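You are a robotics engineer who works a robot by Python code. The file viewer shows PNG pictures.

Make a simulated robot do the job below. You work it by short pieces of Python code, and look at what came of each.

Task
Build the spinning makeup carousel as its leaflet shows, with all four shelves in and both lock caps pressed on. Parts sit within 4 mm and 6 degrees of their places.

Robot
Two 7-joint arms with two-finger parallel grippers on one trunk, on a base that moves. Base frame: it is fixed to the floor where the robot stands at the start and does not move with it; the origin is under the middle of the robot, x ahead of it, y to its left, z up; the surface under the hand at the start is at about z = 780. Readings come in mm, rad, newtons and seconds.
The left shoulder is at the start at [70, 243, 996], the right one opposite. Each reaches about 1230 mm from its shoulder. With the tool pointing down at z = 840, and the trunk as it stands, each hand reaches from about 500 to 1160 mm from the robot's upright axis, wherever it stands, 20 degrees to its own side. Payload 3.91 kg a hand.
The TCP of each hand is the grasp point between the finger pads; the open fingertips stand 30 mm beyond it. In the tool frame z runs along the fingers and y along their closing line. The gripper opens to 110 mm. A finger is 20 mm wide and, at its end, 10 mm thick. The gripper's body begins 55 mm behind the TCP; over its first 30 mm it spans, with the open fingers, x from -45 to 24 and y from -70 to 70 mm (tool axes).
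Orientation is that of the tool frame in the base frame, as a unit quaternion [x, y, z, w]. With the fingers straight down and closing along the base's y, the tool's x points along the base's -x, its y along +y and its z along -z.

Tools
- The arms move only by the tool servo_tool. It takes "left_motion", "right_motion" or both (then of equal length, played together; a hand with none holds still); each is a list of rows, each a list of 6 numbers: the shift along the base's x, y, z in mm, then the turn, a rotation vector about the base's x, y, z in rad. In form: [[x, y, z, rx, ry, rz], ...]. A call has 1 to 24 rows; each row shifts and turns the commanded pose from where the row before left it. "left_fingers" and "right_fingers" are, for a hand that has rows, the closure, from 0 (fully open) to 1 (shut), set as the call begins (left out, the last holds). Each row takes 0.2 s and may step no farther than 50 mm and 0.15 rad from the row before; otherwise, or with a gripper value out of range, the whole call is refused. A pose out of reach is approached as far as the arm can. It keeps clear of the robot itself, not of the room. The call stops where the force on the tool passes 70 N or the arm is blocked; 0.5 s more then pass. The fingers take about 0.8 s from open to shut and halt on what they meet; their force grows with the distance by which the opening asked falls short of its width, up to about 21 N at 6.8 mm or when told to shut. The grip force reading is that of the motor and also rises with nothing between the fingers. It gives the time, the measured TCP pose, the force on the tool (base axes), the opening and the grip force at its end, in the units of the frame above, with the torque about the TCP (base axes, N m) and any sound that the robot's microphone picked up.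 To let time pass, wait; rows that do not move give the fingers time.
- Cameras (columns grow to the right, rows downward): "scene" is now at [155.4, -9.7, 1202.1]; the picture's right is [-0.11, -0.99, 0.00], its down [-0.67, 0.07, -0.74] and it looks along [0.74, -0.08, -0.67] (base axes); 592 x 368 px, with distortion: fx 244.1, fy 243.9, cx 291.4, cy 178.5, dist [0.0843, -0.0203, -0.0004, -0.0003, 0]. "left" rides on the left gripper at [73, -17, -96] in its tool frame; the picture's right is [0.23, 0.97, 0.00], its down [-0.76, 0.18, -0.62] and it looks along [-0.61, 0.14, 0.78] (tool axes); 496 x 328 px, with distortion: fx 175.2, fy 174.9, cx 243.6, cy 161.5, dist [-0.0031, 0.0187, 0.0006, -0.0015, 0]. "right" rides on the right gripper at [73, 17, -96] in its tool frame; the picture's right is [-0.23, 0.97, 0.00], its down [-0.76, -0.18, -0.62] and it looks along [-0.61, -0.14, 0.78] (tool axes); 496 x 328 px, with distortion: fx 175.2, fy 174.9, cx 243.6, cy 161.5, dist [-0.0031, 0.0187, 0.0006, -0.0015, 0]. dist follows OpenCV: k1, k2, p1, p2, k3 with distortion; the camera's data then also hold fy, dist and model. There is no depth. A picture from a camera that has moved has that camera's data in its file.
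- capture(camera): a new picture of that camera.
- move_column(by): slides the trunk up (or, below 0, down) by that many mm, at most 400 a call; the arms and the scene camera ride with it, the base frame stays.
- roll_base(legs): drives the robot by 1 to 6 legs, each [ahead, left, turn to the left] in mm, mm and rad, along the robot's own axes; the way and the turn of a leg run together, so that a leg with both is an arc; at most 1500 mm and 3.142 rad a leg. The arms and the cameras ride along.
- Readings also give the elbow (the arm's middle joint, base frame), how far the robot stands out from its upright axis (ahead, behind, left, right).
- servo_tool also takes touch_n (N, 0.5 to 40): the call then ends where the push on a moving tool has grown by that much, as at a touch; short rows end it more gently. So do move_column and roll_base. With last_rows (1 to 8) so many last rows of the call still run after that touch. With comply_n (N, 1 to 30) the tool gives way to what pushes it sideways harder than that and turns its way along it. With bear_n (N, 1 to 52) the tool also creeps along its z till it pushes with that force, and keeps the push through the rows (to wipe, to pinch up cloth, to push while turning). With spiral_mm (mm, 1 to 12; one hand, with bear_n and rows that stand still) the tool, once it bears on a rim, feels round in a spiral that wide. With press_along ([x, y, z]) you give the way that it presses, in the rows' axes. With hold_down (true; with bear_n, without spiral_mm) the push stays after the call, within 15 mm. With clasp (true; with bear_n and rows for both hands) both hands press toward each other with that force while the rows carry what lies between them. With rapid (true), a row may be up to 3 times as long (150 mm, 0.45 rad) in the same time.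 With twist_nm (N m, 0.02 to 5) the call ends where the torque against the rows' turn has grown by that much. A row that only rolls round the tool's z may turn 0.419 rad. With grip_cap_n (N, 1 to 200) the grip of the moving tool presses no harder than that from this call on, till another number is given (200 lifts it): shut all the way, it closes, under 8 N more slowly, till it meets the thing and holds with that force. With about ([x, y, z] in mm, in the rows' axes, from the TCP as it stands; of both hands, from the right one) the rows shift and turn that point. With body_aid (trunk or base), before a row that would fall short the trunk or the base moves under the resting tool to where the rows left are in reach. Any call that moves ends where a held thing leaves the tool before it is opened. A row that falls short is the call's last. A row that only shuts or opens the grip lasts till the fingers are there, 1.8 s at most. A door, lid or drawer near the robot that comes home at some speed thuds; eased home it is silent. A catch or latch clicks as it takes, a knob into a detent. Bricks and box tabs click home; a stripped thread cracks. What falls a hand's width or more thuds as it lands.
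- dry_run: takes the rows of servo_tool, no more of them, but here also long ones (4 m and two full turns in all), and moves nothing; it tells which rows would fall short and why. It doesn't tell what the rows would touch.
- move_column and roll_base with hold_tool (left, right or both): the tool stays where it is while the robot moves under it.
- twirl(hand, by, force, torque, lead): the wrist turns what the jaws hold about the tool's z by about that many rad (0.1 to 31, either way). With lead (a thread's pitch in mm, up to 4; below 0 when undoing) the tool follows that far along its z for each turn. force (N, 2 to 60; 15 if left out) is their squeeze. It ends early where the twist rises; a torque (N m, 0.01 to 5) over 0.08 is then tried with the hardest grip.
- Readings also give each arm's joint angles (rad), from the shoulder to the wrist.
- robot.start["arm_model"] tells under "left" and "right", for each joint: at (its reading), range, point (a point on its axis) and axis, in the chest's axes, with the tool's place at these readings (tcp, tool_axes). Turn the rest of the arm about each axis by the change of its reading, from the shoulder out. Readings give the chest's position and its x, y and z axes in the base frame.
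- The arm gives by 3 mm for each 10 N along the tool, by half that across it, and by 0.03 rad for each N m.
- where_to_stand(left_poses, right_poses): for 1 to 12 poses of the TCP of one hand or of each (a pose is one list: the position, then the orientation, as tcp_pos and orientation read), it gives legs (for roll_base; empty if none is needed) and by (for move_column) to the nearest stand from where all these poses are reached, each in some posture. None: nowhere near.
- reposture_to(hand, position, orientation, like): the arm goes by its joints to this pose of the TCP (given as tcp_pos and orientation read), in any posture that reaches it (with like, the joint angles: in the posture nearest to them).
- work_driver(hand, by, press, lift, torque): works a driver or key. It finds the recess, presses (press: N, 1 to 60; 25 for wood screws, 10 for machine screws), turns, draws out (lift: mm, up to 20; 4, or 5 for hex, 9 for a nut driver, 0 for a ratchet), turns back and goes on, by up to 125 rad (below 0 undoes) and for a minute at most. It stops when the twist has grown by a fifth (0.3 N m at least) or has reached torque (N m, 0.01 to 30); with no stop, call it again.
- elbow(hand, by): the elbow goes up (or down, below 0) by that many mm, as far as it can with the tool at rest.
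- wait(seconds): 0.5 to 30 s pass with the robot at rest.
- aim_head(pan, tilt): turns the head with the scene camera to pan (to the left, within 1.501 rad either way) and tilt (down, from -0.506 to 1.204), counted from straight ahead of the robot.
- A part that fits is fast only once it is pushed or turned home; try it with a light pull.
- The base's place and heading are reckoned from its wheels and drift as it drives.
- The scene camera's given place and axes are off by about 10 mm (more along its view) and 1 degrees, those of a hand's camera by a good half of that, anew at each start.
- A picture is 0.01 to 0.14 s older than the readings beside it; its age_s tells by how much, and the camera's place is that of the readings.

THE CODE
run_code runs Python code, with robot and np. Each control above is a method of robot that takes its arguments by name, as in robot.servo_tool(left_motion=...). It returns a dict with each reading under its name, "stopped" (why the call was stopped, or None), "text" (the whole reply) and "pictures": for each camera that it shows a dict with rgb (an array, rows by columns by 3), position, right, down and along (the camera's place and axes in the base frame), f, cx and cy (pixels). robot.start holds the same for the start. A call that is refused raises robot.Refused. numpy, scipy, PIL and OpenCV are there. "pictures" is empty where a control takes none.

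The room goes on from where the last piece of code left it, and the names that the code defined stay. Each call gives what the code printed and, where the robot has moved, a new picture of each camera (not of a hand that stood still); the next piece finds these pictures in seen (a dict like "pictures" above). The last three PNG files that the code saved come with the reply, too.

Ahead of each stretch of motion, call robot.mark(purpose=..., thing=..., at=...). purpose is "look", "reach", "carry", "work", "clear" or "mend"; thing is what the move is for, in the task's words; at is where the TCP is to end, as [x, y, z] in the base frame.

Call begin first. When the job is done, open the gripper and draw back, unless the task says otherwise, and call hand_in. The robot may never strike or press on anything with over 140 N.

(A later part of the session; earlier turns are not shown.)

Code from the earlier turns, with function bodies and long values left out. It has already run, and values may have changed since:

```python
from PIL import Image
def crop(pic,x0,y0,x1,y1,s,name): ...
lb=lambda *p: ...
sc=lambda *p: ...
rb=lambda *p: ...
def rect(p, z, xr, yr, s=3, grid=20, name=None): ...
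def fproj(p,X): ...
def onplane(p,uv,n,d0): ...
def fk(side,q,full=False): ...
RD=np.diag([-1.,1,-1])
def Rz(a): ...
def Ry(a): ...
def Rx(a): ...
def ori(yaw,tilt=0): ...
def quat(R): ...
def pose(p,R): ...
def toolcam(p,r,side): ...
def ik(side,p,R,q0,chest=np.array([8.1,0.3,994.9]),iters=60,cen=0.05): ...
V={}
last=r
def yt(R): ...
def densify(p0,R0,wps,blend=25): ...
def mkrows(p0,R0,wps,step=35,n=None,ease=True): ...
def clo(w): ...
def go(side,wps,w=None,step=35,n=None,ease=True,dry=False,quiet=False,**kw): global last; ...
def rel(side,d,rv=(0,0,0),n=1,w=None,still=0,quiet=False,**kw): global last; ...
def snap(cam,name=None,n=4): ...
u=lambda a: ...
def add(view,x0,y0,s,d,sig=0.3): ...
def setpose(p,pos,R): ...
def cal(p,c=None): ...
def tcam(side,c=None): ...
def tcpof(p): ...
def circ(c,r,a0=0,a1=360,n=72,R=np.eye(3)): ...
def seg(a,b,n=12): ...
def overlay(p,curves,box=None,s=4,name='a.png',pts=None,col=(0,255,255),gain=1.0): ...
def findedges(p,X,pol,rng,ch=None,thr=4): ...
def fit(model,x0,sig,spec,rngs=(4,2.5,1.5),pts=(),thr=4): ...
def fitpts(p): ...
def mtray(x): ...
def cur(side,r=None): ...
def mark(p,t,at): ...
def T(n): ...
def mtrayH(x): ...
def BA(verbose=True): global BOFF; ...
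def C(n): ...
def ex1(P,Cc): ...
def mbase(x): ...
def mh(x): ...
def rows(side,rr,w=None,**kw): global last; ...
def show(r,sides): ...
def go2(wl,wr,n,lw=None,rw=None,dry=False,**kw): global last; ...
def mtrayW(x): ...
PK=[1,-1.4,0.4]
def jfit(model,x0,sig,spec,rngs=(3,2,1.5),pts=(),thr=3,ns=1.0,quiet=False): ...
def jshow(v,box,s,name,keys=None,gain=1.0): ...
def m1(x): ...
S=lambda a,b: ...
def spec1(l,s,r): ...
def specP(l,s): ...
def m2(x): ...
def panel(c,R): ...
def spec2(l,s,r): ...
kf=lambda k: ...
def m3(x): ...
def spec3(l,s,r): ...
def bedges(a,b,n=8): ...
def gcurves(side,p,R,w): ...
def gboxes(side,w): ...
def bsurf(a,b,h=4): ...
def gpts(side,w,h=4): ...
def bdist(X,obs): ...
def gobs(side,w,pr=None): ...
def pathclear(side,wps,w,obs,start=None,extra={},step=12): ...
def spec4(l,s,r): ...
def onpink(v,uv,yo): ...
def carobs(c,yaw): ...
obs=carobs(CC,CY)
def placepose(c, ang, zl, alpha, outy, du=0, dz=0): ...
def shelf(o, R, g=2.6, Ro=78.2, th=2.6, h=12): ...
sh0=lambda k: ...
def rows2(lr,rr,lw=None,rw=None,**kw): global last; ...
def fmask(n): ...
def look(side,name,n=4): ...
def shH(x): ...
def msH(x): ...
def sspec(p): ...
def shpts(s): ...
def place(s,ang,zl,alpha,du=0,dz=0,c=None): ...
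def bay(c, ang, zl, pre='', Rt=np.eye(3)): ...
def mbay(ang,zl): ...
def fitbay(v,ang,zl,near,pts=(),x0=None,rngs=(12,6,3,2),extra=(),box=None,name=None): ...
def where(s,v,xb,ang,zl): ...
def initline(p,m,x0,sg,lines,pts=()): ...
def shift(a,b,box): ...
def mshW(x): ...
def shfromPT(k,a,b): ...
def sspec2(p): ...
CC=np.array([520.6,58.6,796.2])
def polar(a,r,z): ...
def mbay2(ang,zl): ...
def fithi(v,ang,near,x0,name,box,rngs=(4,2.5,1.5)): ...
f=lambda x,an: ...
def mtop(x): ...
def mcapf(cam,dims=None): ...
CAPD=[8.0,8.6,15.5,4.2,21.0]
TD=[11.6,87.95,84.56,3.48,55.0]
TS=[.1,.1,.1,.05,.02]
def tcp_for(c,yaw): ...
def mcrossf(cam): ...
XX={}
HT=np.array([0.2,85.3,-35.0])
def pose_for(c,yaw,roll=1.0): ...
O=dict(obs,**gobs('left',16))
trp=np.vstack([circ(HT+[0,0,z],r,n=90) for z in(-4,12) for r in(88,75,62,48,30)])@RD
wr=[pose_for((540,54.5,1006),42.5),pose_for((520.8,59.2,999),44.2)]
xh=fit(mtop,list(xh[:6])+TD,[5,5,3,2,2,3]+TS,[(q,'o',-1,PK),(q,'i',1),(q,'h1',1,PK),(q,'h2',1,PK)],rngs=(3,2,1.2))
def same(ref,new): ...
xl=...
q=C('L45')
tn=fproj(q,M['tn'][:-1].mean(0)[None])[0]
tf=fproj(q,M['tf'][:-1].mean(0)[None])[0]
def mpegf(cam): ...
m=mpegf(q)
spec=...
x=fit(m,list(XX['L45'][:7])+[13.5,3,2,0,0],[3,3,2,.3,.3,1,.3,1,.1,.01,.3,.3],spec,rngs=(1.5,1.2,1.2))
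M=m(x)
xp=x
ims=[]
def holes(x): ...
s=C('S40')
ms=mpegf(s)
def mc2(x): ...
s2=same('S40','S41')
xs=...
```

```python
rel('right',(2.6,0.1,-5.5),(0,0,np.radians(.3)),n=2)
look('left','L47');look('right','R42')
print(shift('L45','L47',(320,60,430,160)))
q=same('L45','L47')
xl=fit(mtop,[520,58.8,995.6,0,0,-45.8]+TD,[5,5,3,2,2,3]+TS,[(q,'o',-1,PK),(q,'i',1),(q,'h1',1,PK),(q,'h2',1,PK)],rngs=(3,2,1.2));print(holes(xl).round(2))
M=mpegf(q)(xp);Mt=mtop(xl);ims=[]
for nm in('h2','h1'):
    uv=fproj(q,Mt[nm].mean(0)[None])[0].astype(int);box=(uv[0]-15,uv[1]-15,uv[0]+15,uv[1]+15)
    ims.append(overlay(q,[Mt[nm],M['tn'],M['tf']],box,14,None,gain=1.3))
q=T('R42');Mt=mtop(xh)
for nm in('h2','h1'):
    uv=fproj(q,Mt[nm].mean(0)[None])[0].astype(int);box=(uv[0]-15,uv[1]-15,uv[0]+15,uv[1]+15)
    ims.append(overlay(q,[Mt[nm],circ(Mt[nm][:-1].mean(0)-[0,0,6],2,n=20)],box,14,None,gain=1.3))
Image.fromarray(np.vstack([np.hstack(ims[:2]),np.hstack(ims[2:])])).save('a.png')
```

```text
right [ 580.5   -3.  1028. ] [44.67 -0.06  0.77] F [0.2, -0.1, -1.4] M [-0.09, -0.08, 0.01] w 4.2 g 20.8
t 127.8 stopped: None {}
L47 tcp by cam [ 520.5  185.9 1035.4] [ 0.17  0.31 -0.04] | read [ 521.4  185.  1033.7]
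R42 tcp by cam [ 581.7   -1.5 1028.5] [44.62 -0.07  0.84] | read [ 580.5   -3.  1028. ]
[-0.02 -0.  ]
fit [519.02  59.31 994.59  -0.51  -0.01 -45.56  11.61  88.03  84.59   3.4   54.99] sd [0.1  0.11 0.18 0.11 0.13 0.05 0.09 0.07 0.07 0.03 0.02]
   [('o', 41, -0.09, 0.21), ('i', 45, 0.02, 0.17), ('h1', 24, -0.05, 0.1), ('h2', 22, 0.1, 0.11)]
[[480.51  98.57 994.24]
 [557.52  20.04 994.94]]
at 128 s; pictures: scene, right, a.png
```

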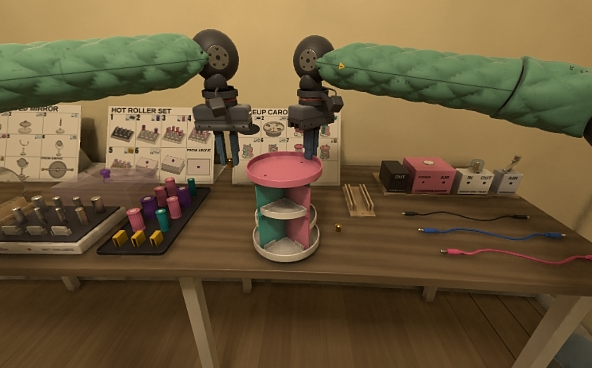

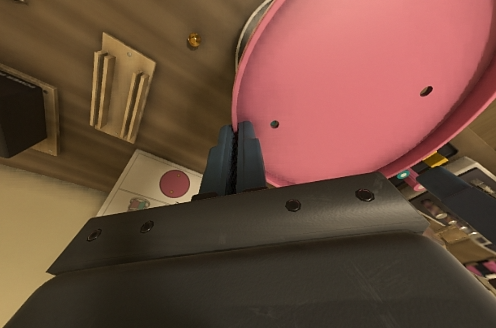

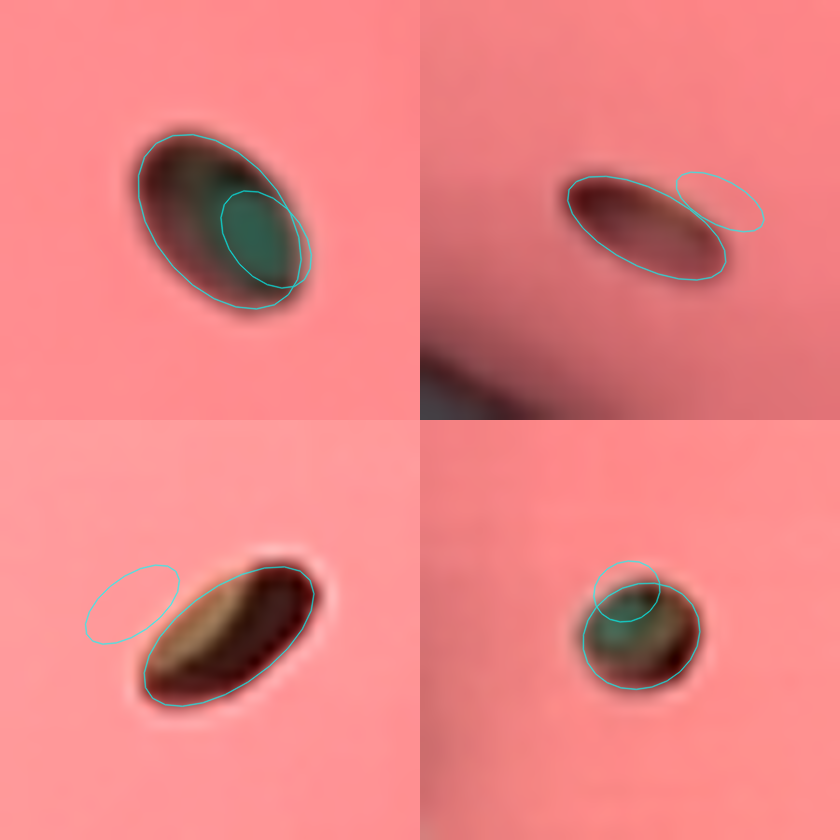

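```python
rows('right',[(1.3,-.6,0),(0,0,-1),(0,0,-1.2),(0,0,-1.3)],touch_n=3)
def traychk(ln,rn,z):
    global xl,xh
    look('left',ln);look('right',rn)
    print(shift('L45',ln,(320,60,430,160)))
    q=same('L45',ln)
    xl=fit(mtop,[520,58.8,z,0,0,-45.7]+TD,[5,5,3,2,2,3]+TS,[(q,'o',-1,PK),(q,'i',1),(q,'h1',1,PK),(q,'h2',1,PK)],rngs=(3,2,1.2));print(holes(xl).round(2))
    M=mpegf(q)(xp);Mt=mtop(xl);ims=[]
    for nm in('h2','h1'):
        uv=fproj(q,Mt[nm].mean(0)[None])[0].astype(int);box=(uv[0]-15,uv[1]-15,uv[0]+15,uv[1]+15)
        ims.append(overlay(q,[Mt[nm],M['tn'],M['tf']],box,14,None,gain=1.3))
    q=T(rn);xh=fit(mtop,list(xh[:6])+TD,[5,5,3,2,2,3]+TS,[(q,'o',-1,PK),(q,'i',1),(q,'h1',1,PK),(q,'h2',1,PK)],rngs=(3,2,1.2));Mt=mtop(xh)
    for nm in('h2','h1'):
        uv=fproj(q,Mt[nm].mean(0)[None])[0].astype(int);box=(uv[0]-15,uv[1]-15,uv[0]+15,uv[1]+15)
        ims.append(overlay(q,[Mt[nm]],box,14,None,gain=1.3))
    Image.fromarray(np.vstack([np.hstack(ims[:2]),np.hstack(ims[2:])])).save('a.png')
traychk('L48','R43',991)
```

```text
right [ 580.4   -3.  1024.5] [44.67 -0.12  0.92] F [-0.2, 0.5, -1.2] M [-0.07, -0.09, 0.02] w 4.2 g 21.3
t 128.8 stopped: None {}
L48 tcp by cam [ 520.3  186.  1035.6] [ 0.18  0.33 -0.05] | read [ 521.2  185.1 1033.9]
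R43 tcp by cam [ 583.2   -4.3 1024.9] [44.49 -0.14  0.86] | read [ 580.4   -3.  1024.5]
[-0.17  0.02]
fit [520.82  57.93 990.98  -0.51   0.03 -45.59  11.61  88.06  84.61   3.4   54.99] sd [0.12 0.11 0.19 0.12 0.13 0.07 0.09 0.08 0.07 0.04 0.02]
   [('o', 44, -0.07, 0.18), ('i', 47, 0.0, 0.11), ('h1', 15, -0.09, 0.11), ('h2', 17, 0.16, 0.16)]
[[482.33  97.21 990.65]
 [559.31  18.64 991.31]]
fit [  0.09  85.23 -34.71  -0.53   0.3  -89.92  11.6   87.93  84.57   3.34  55.  ] sd [0.12 0.08 0.24 0.19 0.13 0.12 0.09 0.08 0.07 0.05 0.02]
   [('o', 29, 0.08, 0.2), ('i', 33, -0.02, 0.08), ('h1', 18, 0.25, 0.25), ('h2', 21, 0.08, 0.12)]
at 129 s; pictures: scene, right, a.png
```

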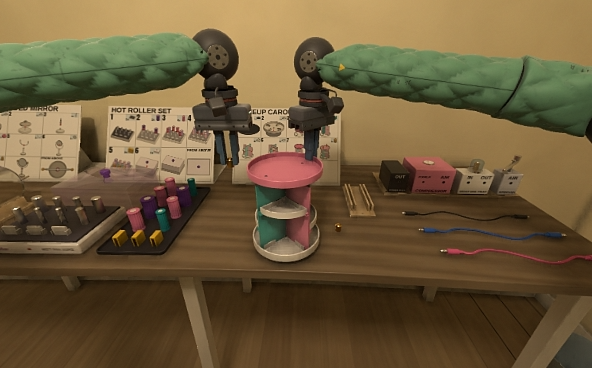

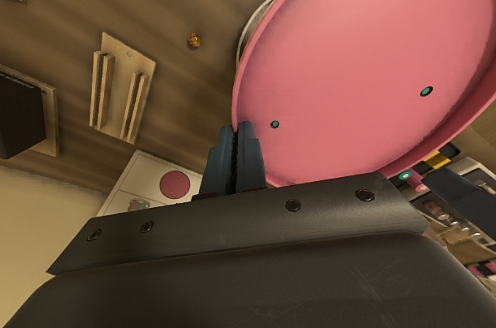

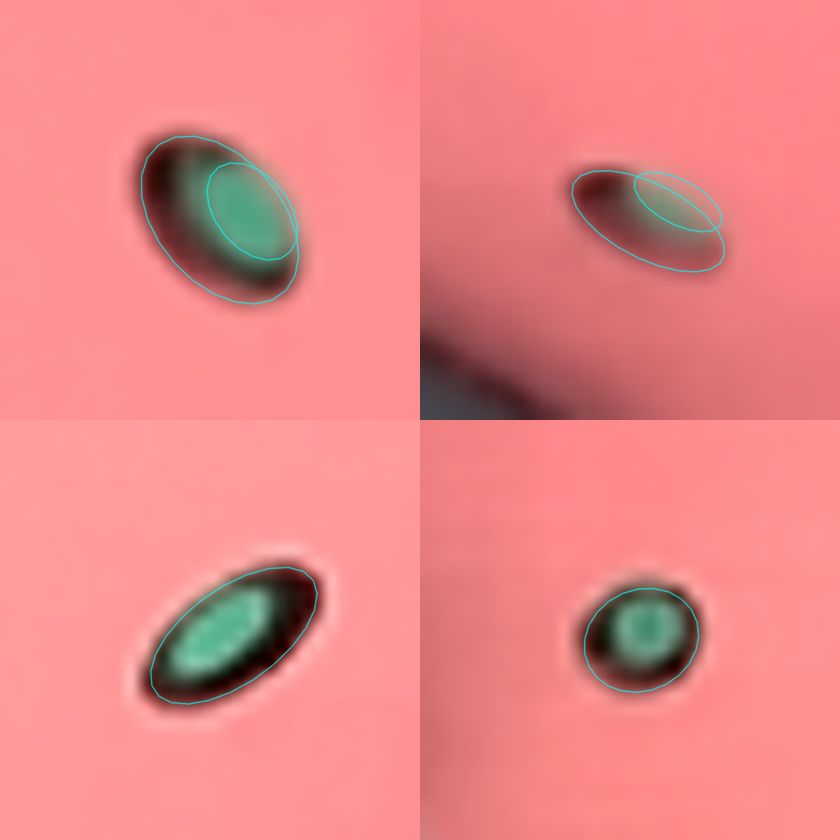

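```python
rows('right',[(-.1,.15,-2.2)]*2+[(0,0,-2.2)]*2+[(0,0,-1.2)]*5,touch_n=4)
traychk('L49','R44',980);snap('scene','S42');crop(V['S42'],230,140,340,270,8,'s.png')
```

```text
right [ 581.9   -3.5 1013.3] [44.67 -0.01  0.87] F [0.0, 0.6, -1.3] M [0.0, -0.11, 0.03] w 4.1 g 20.8
t 131.2 stopped: stopped in row 9 (right hand): the force on the tool changed by as much as was asked; the commanded pose now lies on the row's line, as far along as the tool got {}
L49 tcp by cam [ 520.6  186.  1035.4] [ 0.18  0.31 -0.04] | read [ 521.4  185.  1033.7]
R44 tcp by cam [ 584.1   -3.8 1014.4] [44.47 -0.    0.89] | read [ 581.9   -3.5 1013.3]
[ 0.01 -0.01]
fit [520.66  58.31 980.66  -0.43   0.28 -45.77  11.49  88.    84.54   3.47  55.  ] sd [0.11 0.11 0.21 0.11 0.13 0.07 0.09 0.07 0.07 0.04 0.02]
   [('o', 49, -0.0, 0.11), ('i', 61, 0.0, 0.09), ('h1', 20, 0.01, 0.2), ('h2', 16, -0.11, 0.18)]
[[482.29  97.72 980.55]
 [559.02  18.9  980.77]]
fit [ -0.07  85.2  -34.23  -0.56   0.4  -90.02  11.6   87.89  84.54   3.52  55.  ] sd [0.12 0.08 0.25 0.2  0.13 0.12 0.09 0.08 0.07 0.04 0.02]
   [('o', 28, 0.08, 0.17), ('i', 33, 0.01, 0.09), ('h1', 17, -0.12, 0.12), ('h2', 19, 0.01, 0.18)]
at 131 s; pictures: scene, right, a.png, s.png
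```

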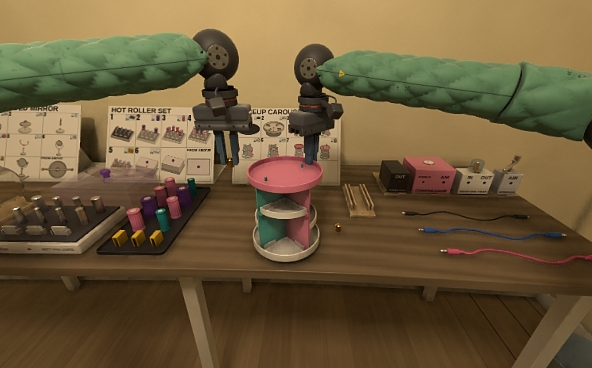

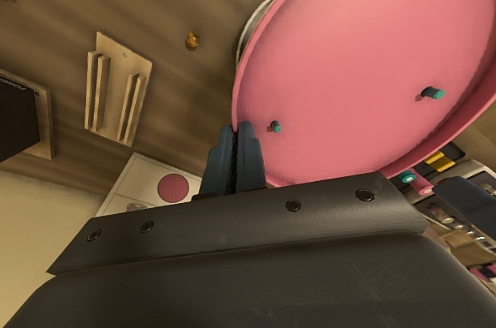

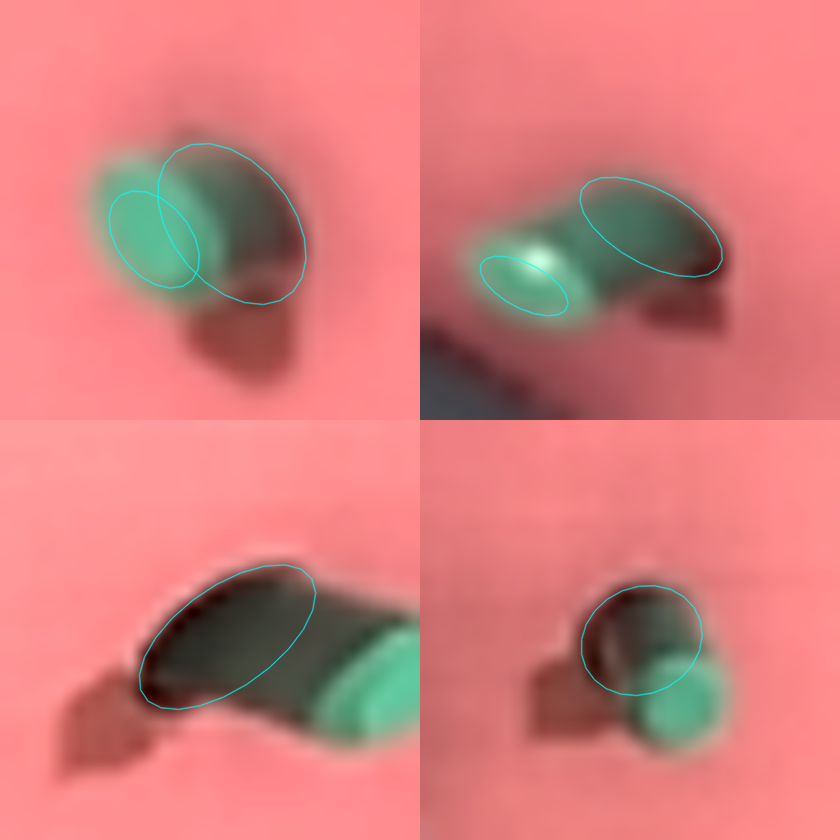

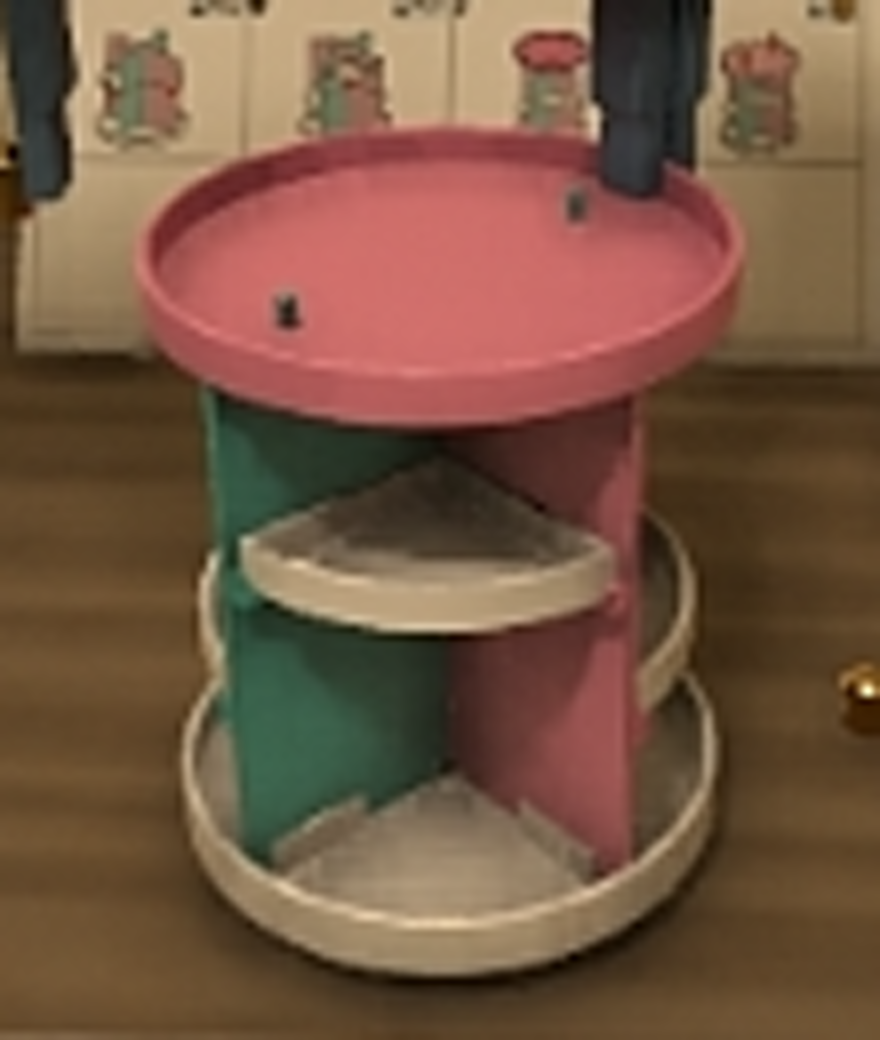

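```python
for i in range(12): obs['top%d'%i]=(np.array([520.6,58.4,976.]),Rz(15*i),(-87.3,-11.5,0),(87.3,11.5,16))
s=C('S42');P,R=tcpof(V['R44'])
cs=[circ(P+[0,0,z],r,n=30) for z,r in((110,36),(140,36),(160,36),(180,40),(210,42),(240,42))]
overlay(s,cs,(270,30,370,170),7,'a.png',gain=1.6)
for yaw in(45,55,65):
    print(yaw);pathclear('right',[((572.5,-86.5,817),ori(yaw))],30,obs,start=((574,-90,960),ori(yaw)))
wr=[((583,-5,1040),None),((586,-50,1042),ori(50)),((580,-92,1000),ori(55)),((573,-89,880),ori(55))]
pathclear('right',wr,20,obs);go('right',wr+[((572.5,-86.5,817),ori(55))],dry=True)
print(last["right joints allow a turn about the tool's z of"])
```

```text
45
clear [23.5, 13.7, 9.9, 9.4, 8.1, 7.8, 7.5, 7.2, 13.2, 10.0, 9.7, 9.3, 9.0] (7.2, 'top7', 'body')
55
clear [24.6, 15.5, 12.3, 11.4, 10.3, 10.0, 9.7, 9.3, 13.8, 5.3, 5.0, 4.7, 4.3] (4.3, 'top8', 'wrist')
65
clear [27.2, 19.3, 16.7, 15.4, 14.5, 14.2, 13.9, 13.6, 13.3, 3.7, 3.3, 3.0, 2.7] (2.7, 'top7', 'wrist')
clear [-6.8, 2.5, 14.4, 16.6, 17.1, 19.0, 24.7, 25.8, 30.8, 37.3, 41.1, 47.1, 46.6, 39.4, 28.6, 19.1, 14.0, 13.5, 11.7, 11.2, 10.8, 10.3] (-6.8, 'top9', 'f1')
every row is in reach
[6.109, -0.349]
at 131 s; pictures: scene, a.png
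```

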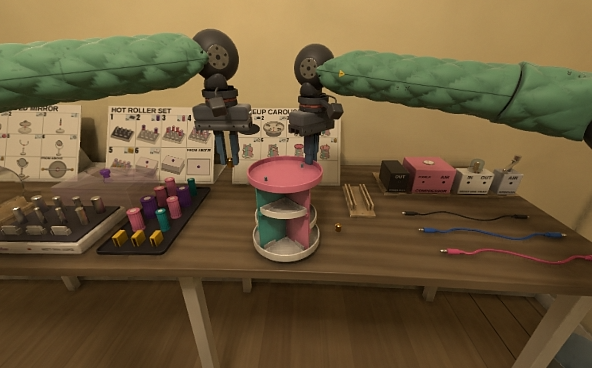

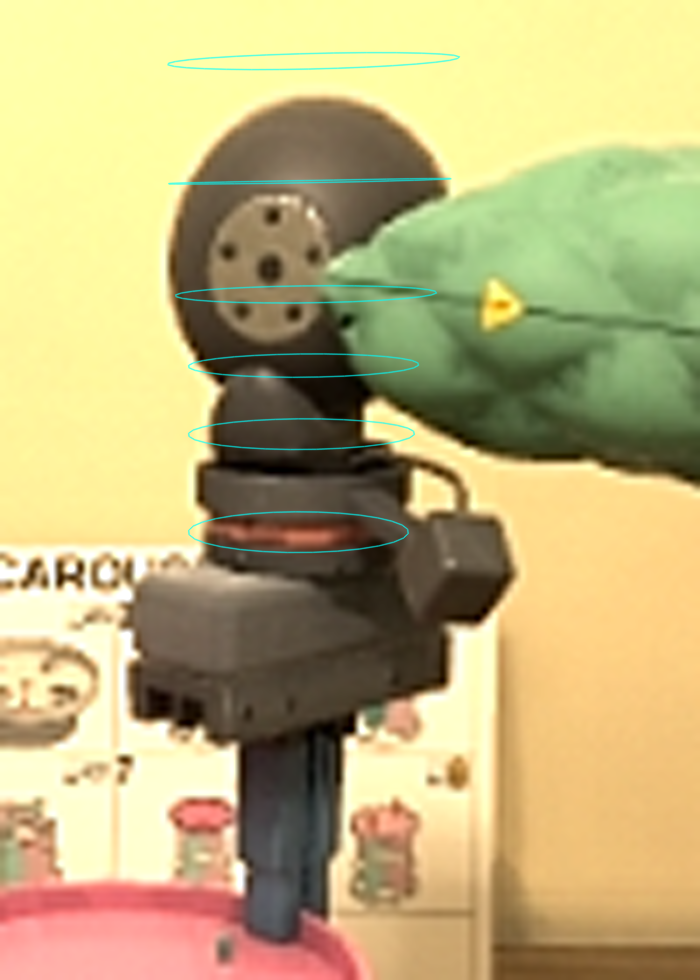

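```python
_gp=gpts
def gpts(side,w):
    G=_gp(side,w);G['wrist']=np.vstack([circ((0,0,-188+44*np.sin(a)),44*np.cos(a),n=24) for a in np.linspace(-1.4,1.4,11)]);return G
wr=[((583,-5,1042),None),((587,-60,1042),ori(45)),((585,-112,995),ori(45)),((579,-104,895),ori(45)),((573.5,-88,850),ori(45))]
pathclear('right',wr+[((572.5,-86.5,817),ori(45))],32,obs);go('right',wr+[((572.5,-86.5,817),ori(45))],dry=True)
mark('clear','top tray',(583,-5,1042))
rows('right',[(0,0,0)],w=18)
rows('right',[(0,0,8),(0,-1,20)])
mark('reach','lock cap',(572.5,-86.5,817))
go('right',wr[1:],w=32,n=10)
look('left','L50');look('right','R45');snap('scene','S43')
q=same('L45','L50');print(shift('L45','L50',(320,60,430,160)))
xl=fit(mtop,list(xl[:6])+TD,[5,5,3,2,2,3]+TS,[(q,'o',-1,PK),(q,'i',1),(q,'h1',1,PK),(q,'h2',1,PK)],rngs=(3,2,1.2));print(holes(xl).round(2))
M=mpegf(q)(xp);overlay(q,list(mtop(xl).values())+[M['tn'],M['tf']],(0,0,260,200),4,'b.png')
q=C('R45');m=mcapf(q)
x=fit(m,[573.5,-86.5,779.8,0,0]+CAPD,[4,4,.5,.05,.05,.2,.2,.5,1,2],[(q,'b',0,[1,0,-2]),(q,'h',-1,[1,0,-1.6]),(q,'hn',-1)],rngs=(3,2,1.2),thr=2)
overlay(q,list(m(x).values()),(195,95,275,155),12,'a.png',gain=1.4);
```

```text
clear [-6.9, 2.6, 14.5, 18.2, 18.2, 18.2, 21.0, 27.5, 30.3, 36.3, 43.3, 48.1, 55.0, 61.4, 53.4, 43.9, 35.9, 30.6, 28.9, 26.7, 25.5, 24.4, 20.9, 16.7, 17.5, 24.8, 23.8, 17.0, 11.2] (-6.9, 'top9', 'f1')
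every row is in reach
right [ 582.2   -3.7 1012.8] [44.67 -0.12  0.92] F [0.1, 0.4, -0.6] M [-0.01, -0.01, 0.02] w 17.9 g 0.1
t 131.7 stopped: None {'left_mean force': [0.03, -0.29, -0.09], 'right_mean force': [0.14, 0.28, -0.6]}
right [ 582.5   -4.6 1041.4] [44.67 -0.12  0.92] F [0.6, -0.1, -0.6] M [-0.01, 0.05, 0.01] w 17.9 g 0.0
t 132.7 stopped: None {}
right [570.5 -87.6 849.6] [45.18  0.28  0.38] F [-0.7, -0.4, -0.1] M [0.01, 0.0, 0.0] w 31.8 g 0.1
t 135.6 stopped: None {}
L50 tcp by cam [ 520.5  185.5 1035.5] [ 0.18  0.32 -0.02] | read [ 521.4  184.5 1033.8]
R45 tcp by cam [572.9 -88.4 849.3] [45.09  0.12  0.33] | read [570.5 -87.6 849.6]
[-0.    0.02]
fit [520.78  58.62 979.82  -0.32  -0.24 -45.68  11.48  88.07  84.5    3.4   55.  ] sd [0.12 0.11 0.22 0.09 0.12 0.08 0.09 0.08 0.07 0.04 0.02]
   [('o', 60, -0.04, 0.18), ('i', 67, 0.02, 0.11), ('h1', 17, 0.12, 0.2), ('h2', 13, 0.03, 0.16)]
[[482.35  97.97 979.44]
 [559.2   19.28 980.2 ]]
fit [572.51 -86.76 779.69  -0.01   0.     7.91   8.22  15.79   4.2   21.  ] sd [0.25 0.17 0.49 0.05 0.05 0.16 0.08 0.38 1.   2.  ]
   [('b', 16, 0.04, 0.3), ('h', 40, -0.04, 0.21), ('hn', 12, 0.25, 0.25)]
at 136 s; pictures: scene, right, b.png, a.png
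```

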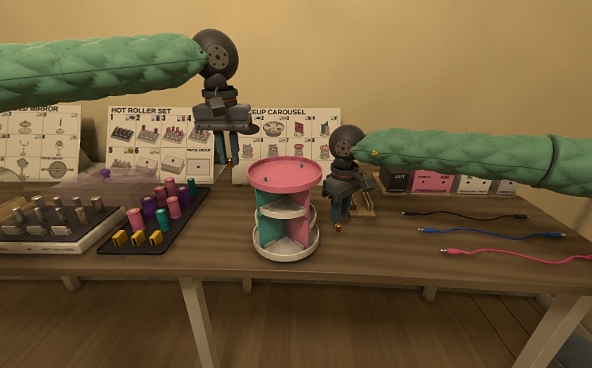

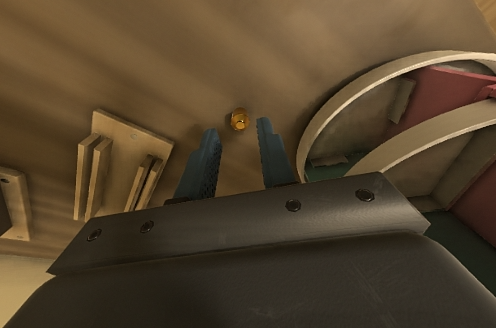

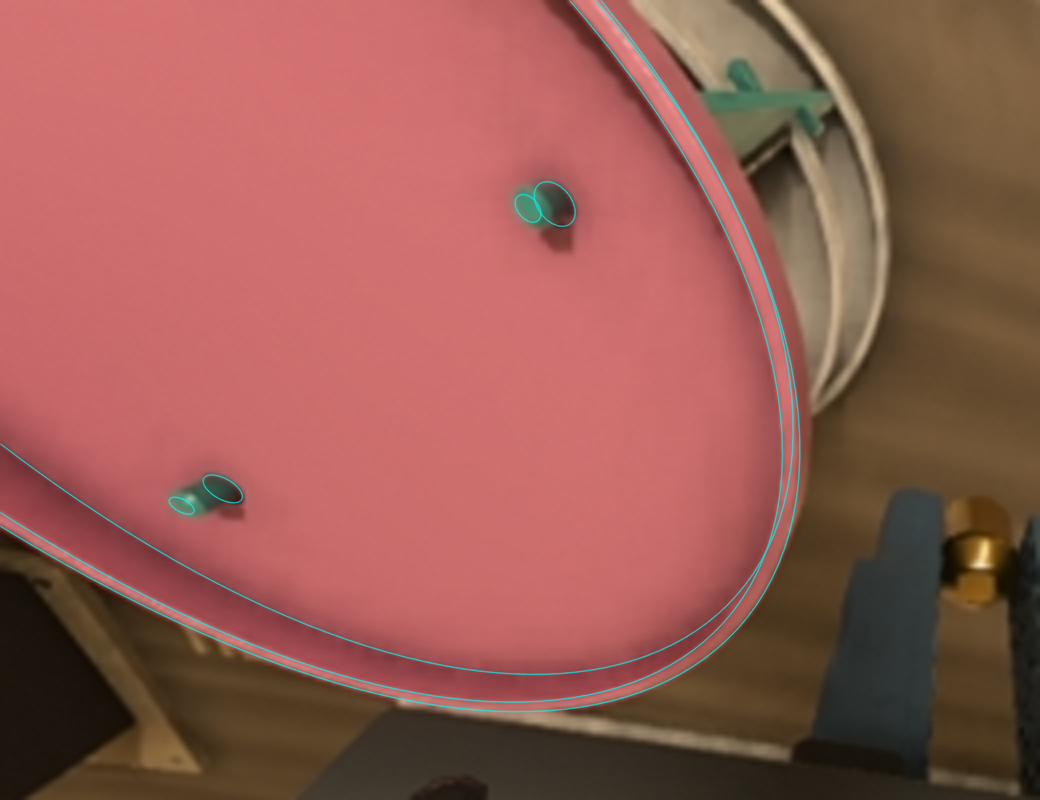

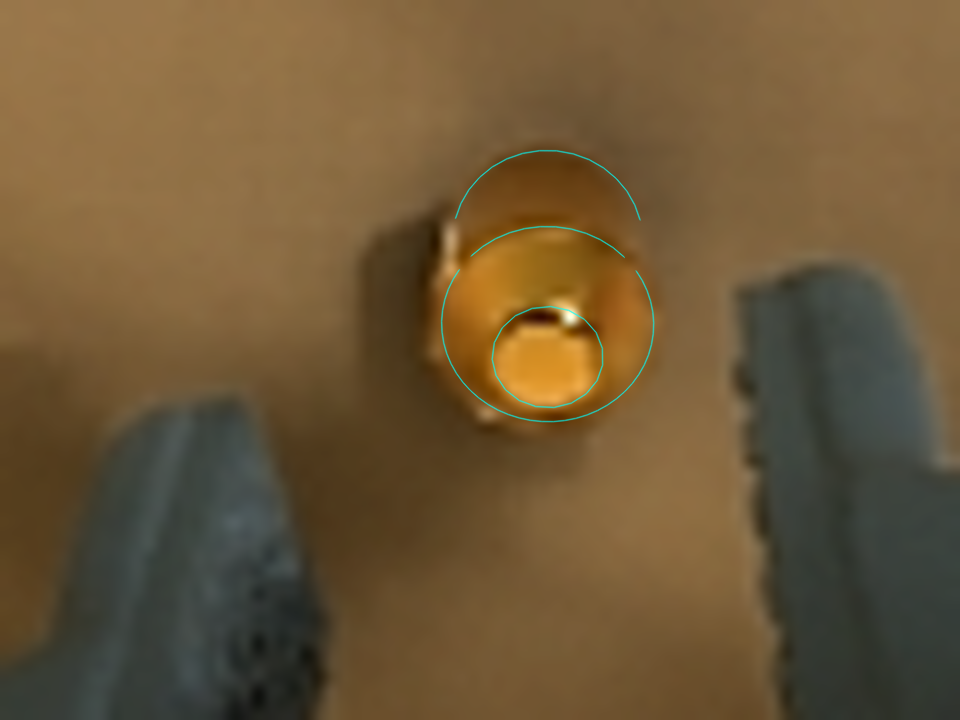

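```python
rows('right',[(-.4,.9,-10),(-.3,.7,-15),(0,0,-7.7)])
look('right','R46');q=T('R46');m=mcapf(q)
x=fit(m,[0,0,-37,0,0]+CAPD,[4,4,.7,.05,.05,.2,.2,.5,1,2],[(q,'b',0,[1,0,-2]),(q,'h',-1,[1,0,-1.6]),(q,'hn',-1)],rngs=(3,2,1.2),thr=2)
i1=overlay(q,list(m(x).values()),(205,110,265,160),10,None,gain=1.4)
if abs(x[0])<3 and abs(x[1]+.5)<1.6:
    rows('right',[(0,0,0)],w=0)
look('right','R47');q=T('R47')
i2=overlay(q,list(m([x[0],-.6,x[2],0,0]).values()),(205,110,265,160),10,None,gain=1.4);Image.fromarray(np.hstack([i1,i2])).save('a.png');xcr=x
```

```text
right [571.1 -88.4 817.8] [45.18  0.13  0.32] F [-0.3, -0.1, -0.4] M [0.03, 0.0, 0.01] w 31.8 g 0.1
t 136.6 stopped: None {}
R46 tcp by cam [572.2 -86.9 818.5] [45.07  0.08  0.37] | read [571.1 -88.4 817.8]
fit [ -0.49  -0.52 -37.33  -0.     0.     7.89   8.03  15.92   4.2   21.  ] sd [0.39 0.13 0.68 0.05 0.05 0.16 0.07 0.35 1.   2.  ]
   [('b', 16, 0.03, 0.32), ('h', 34, 0.03, 0.24), ('hn', 10, 0.19, 0.25)]
right [570.9 -85.9 820.2] [45.18  0.13  0.32] F [-0.3, -0.3, 0.1] M [0.01, 0.01, 0.0] w 16.4 g 21.2
t 137.4 stopped: None {'left_mean force': [0.08, 0.18, 0.04], 'right_mean force': [-0.01, -0.06, -0.02]}
R47 tcp by cam [572.7 -85.3 818.9] [45.07  0.13  0.3 ] | read [570.9 -85.9 820.2]
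at 137 s; pictures: scene, right, a.png
```

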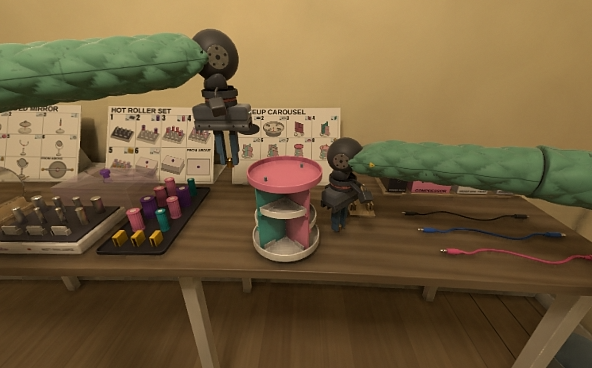

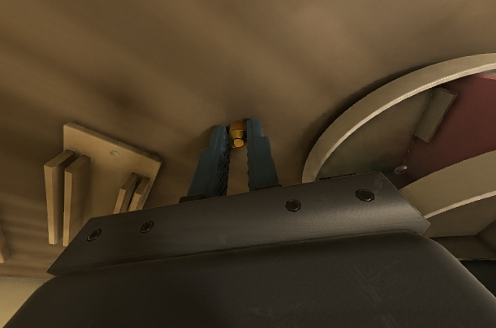

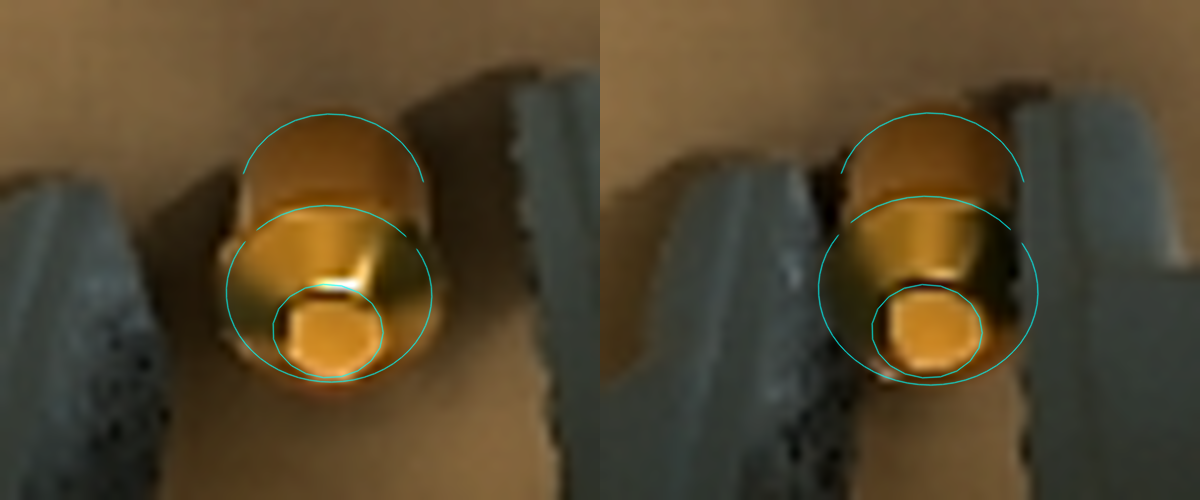

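```python
wr=[((574,-91,840),None),((582,-110,900),ori(45)),((587,-104,1010),ori(45)),((590,-62,1040),ori(45)),((590,-20,1040),ori(45))]
wl=[((500,140,1041),ori(0)),((482.6,98,1036),ori(0))]
capp=lambda z:np.vstack([circ((0,0,z),8,n=16)])
pathclear('right',wr,16,obs,extra={'cap':capp(38)});pathclear('left',wl,16,dict(obs,**gobs('right',16,(np.array(wr[-1][0],float),wr[-1][1]))),extra={'cap':capp(37)})
go2(wl,wr,12,dry=True)
mark('carry','lock cap',(482.6,98,1017))
go2(wl,wr,12)
look('left','L51');look('right','R48');snap('scene','S44')
q=C('L51');xl=fit(mtop,[520.7,58.6,979.8,0,0,-45.7]+TD,[5,5,3,1,1,1]+TS,[(q,'o',-1,PK),(q,'i',1),(q,'h1',1,PK),(q,'h2',1,PK)],rngs=(4,2,1.2));print(holes(xl).round(2))
overlay(q,list(mtop(xl).values()),(40,0,340,200),4,'a.png')
crop(V['R48'],330,50,450,150,9,'b.png');crop(V['S44'],240,130,330,200,11,'s.png')
```

```text
clear [10.8, 19.2, 28.3, 27.9, 22.5, 22.2, 25.8, 29.4, 30.5, 30.0, 30.7, 30.4, 33.0, 39.1, 47.3, 56.6, 62.3, 62.4, 56.4, 50.2, 42.9, 37.1, 30.0, 22.4, 17.6, 13.6] (10.8, 'sh1', 'rail')
clear [24.6, 16.9, 13.6, 10.5, 11.8, 10.9, 9.6, 8.3, 7.0] (7.0, 'top8', 'cap')
every row is in reach
left [ 483.6   97.5 1037.8] [ 0.34 -0.23  0.  ] F [0.1, 0.7, 0.1] M [0.01, 0.02, 0.0] w 16.1 g 20.9
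right [ 587.1  -20.3 1038. ] [45.18 -0.07 -0.47] F [-0.4, 0.0, 0.4] M [-0.02, 0.03, 0.0] w 16.4 g 20.9
t 140.3 stopped: None {}
L51 tcp by cam [ 484.8   96.9 1037.6] [ 0.17 -0.22  0.02] | read [ 483.6   97.5 1037.8]
R48 tcp by cam [ 588.3  -20.3 1036.7] [45.02 -0.07 -0.24] | read [ 587.1  -20.3 1038. ]
fit [521.76  56.84 980.6    0.04  -0.15 -45.43  11.54  87.88  84.5    3.29  55.01] sd [0.1  0.06 0.2  0.15 0.13 0.13 0.1  0.08 0.07 0.07 0.02]
   [('o', 50, 0.01, 0.12), ('i', 64, 0.01, 0.14), ('h1', 18, 0.22, 0.28), ('h2', 23, 0.43, 0.43)]
[[483.16  96.02 980.52]
 [560.35  17.65 980.68]]
at 140 s; pictures: scene, right, left, a.png, b.png, s.png
```

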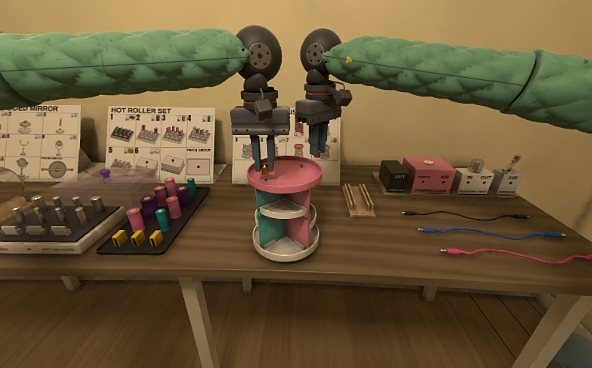

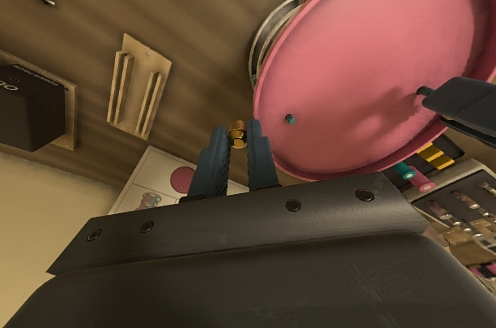

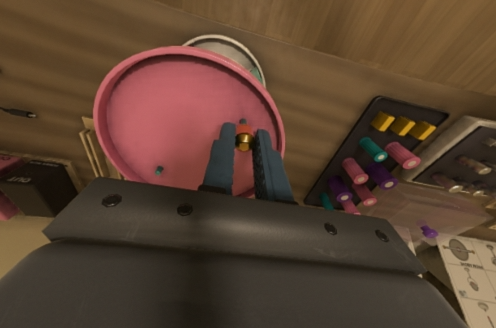

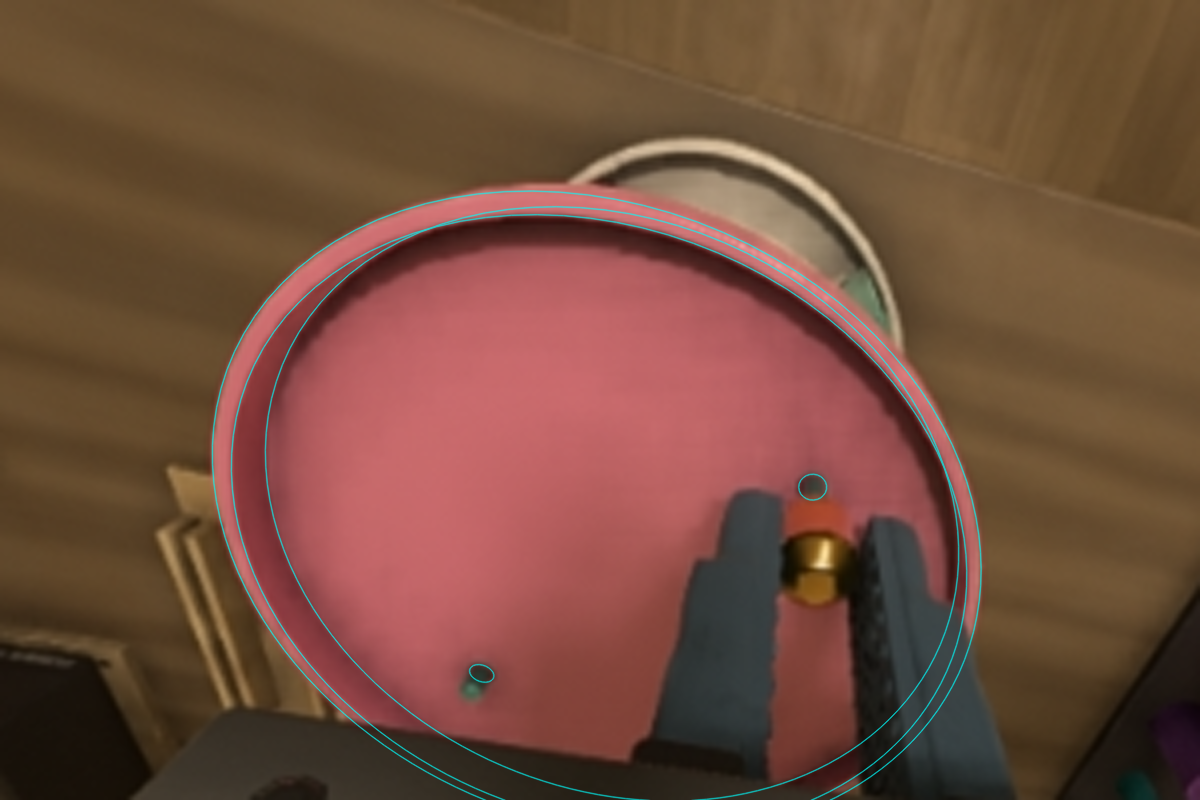

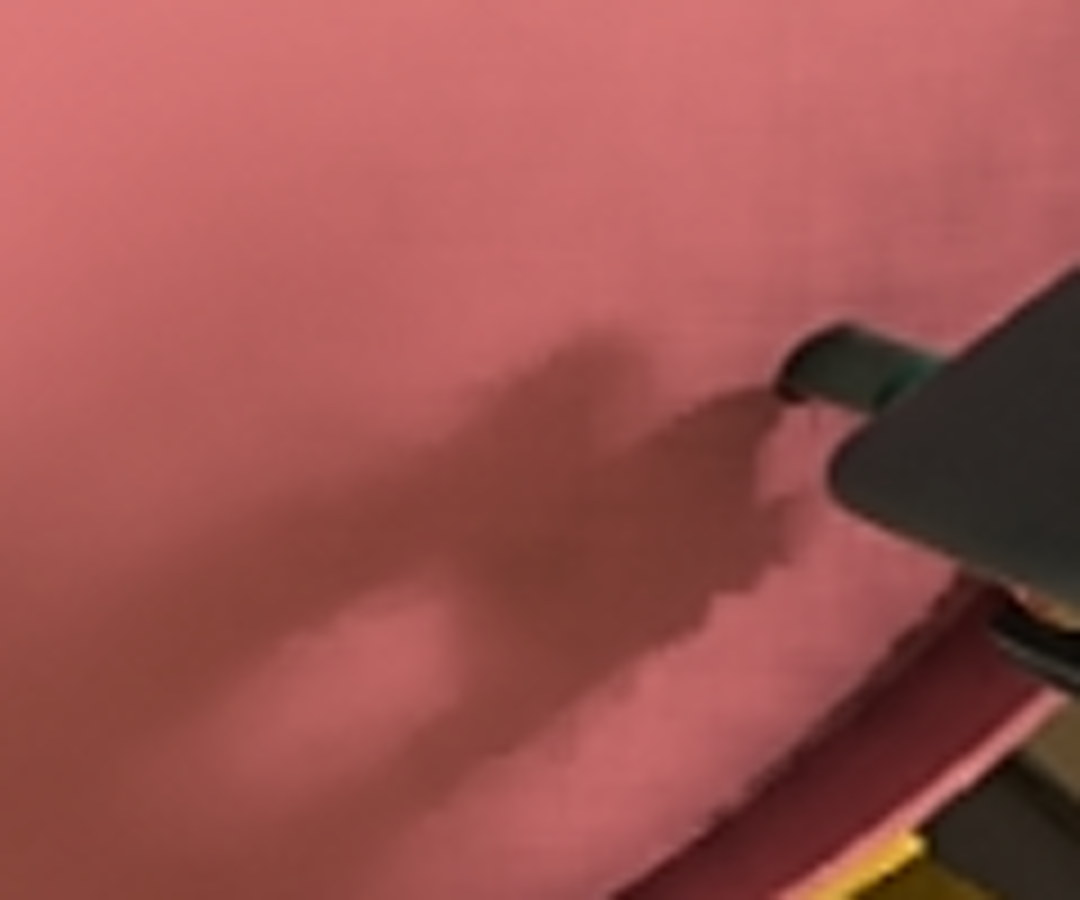

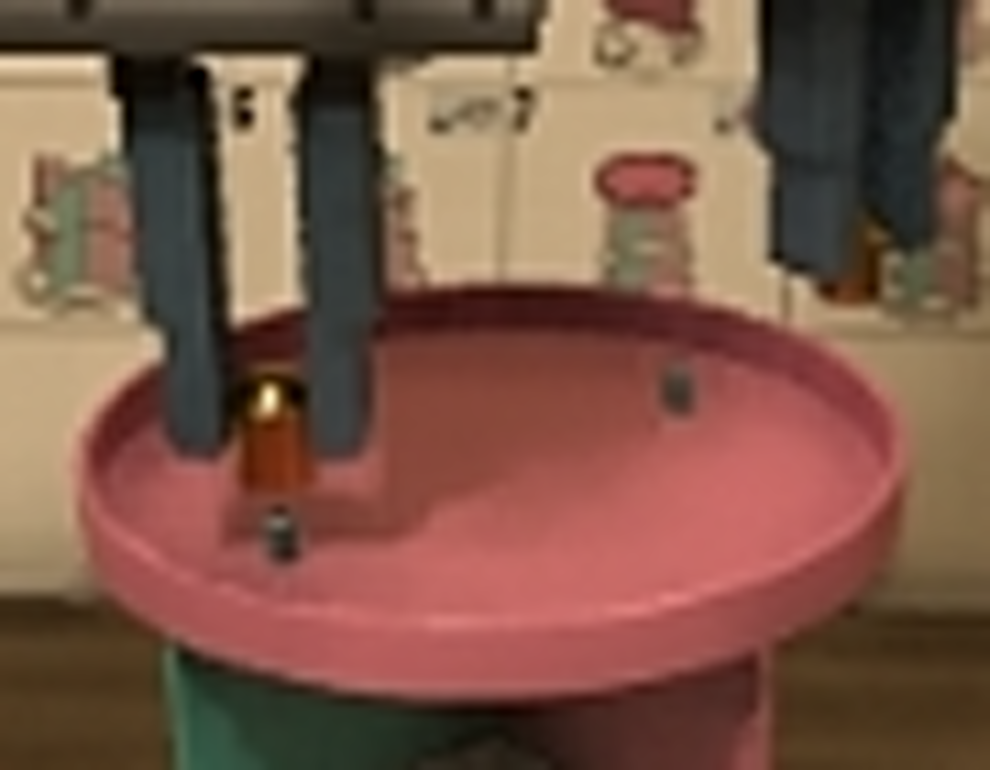

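```python
def mtop2f(cam):
    cp=np.array(cam['position'])
    def m(x):
        d=mtop(x);c=np.array(x[:3]);R=Rx(x[3])@Ry(x[4])@Rz(x[5]);f=lambda *a:c+R@np.array(a,float)
        for nm,o in(('2',-55),('1',55)):
            v=R.T@(cp-f(o,0,0));a=np.degrees(np.arctan2(v[1],v[0]))
            d['h'+nm]=circ(f(o,0,0),x[9],a-100,a+100,16,R=R);d['t'+nm]=circ(f(o,0,9),3,n=20,R=R)
        return d
    return m
q=T('L51');m=mtop2f(q)
x=fit(m,[37,-40,-57,0,0,-45.7]+TD,[5,5,3,1,1,1]+TS,[(q,'o',-1,PK),(q,'i',1),(q,'h1',1,[1,0,0]),(q,'h2',1,[1,0,0])],rngs=(3,2,1.2));print(holes(x).round(2))
mc=mcapf(q);cs=list(mc([-.5,0,-36.8,0,0]).values())
i1=overlay(q,list(m(x).values())+cs,(223,110,265,158),14,None,gain=1.3);i0=overlay(q,[],(223,110,265,158),14,None,gain=1.3)
Image.fromarray(np.hstack([i0,i1])).save('a.png')
i2=overlay(T('L44'),cs,(223,110,265,158),14,None,gain=1.6);i3=overlay(T('L50'),cs,(223,110,265,158),14,None,gain=1.6)
Image.fromarray(np.hstack([i2,i3])).save('b.png')
q=C('R48');m=mtop2f(q)
xr=fit(m,[520.7,58.6,979.8,0,0,-45.7]+TD,[5,5,3,1,1,1]+TS,[(q,'o',-1,PK),(q,'i',1),(q,'h1',1,[1,0,0]),(q,'h2',1,[1,0,0])],rngs=(4,2,1.2));print(holes(xr).round(2))
PL=holes(xr)[0]-holes(x)[0];print('left tcp in right cam coords',PL)
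def fing(P,R=np.eye(3),h=8.05):
    o=[]
    for sg in(-1,1):
        o.append(P+np.array([(-10,sg*h,-32),(10,sg*h,-32),(10,sg*(h+10),-32),(-10,sg*(h+10),-32),(-10,sg*h,-32)])@R.T)
        for a in(-10,10):
            for b in(h,h+10):o.append(P+np.array([(a,sg*b,-32),(a,sg*b,-8)])@R.T)
    return o
overlay(q,list(m(xr).values())+fing(PL)+[circ(PL+[-.5,0,-36.8],8,n=30)],(396,60,496,140),11,'c.png',gain=1.5);
```

```text
fit [ 37.22 -40.31 -56.95   0.17  -0.37 -45.62  11.56  87.96  84.61   3.46  55.  ] sd [0.09 0.05 0.19 0.14 0.12 0.1  0.09 0.07 0.07 0.04 0.02]
   [('o', 49, -0.02, 0.12), ('i', 64, -0.02, 0.11), ('h1', 16, 0.01, 0.01), ('h2', 16, 0.03, 0.09)]
[[ -1.24  -0.99 -57.08]
 [ 75.69 -79.62 -56.82]]
fit [523.33  57.45 978.33  -0.01   0.38 -45.62  11.69  87.9   84.56   3.5   55.  ] sd [0.07 0.12 0.2  0.12 0.12 0.1  0.09 0.08 0.07 0.04 0.02]
   [('o', 34, 0.02, 0.1), ('i', 43, -0.01, 0.11), ('h1', 16, 0.02, 0.08), ('h2', 16, -0.08, 0.11)]
[[484.86  96.76 978.57]
 [561.8   18.14 978.08]]
left tcp in right cam coords [ 486.106   97.752 1035.65 ]
at 140 s; pictures: a.png, b.png, c.png
```

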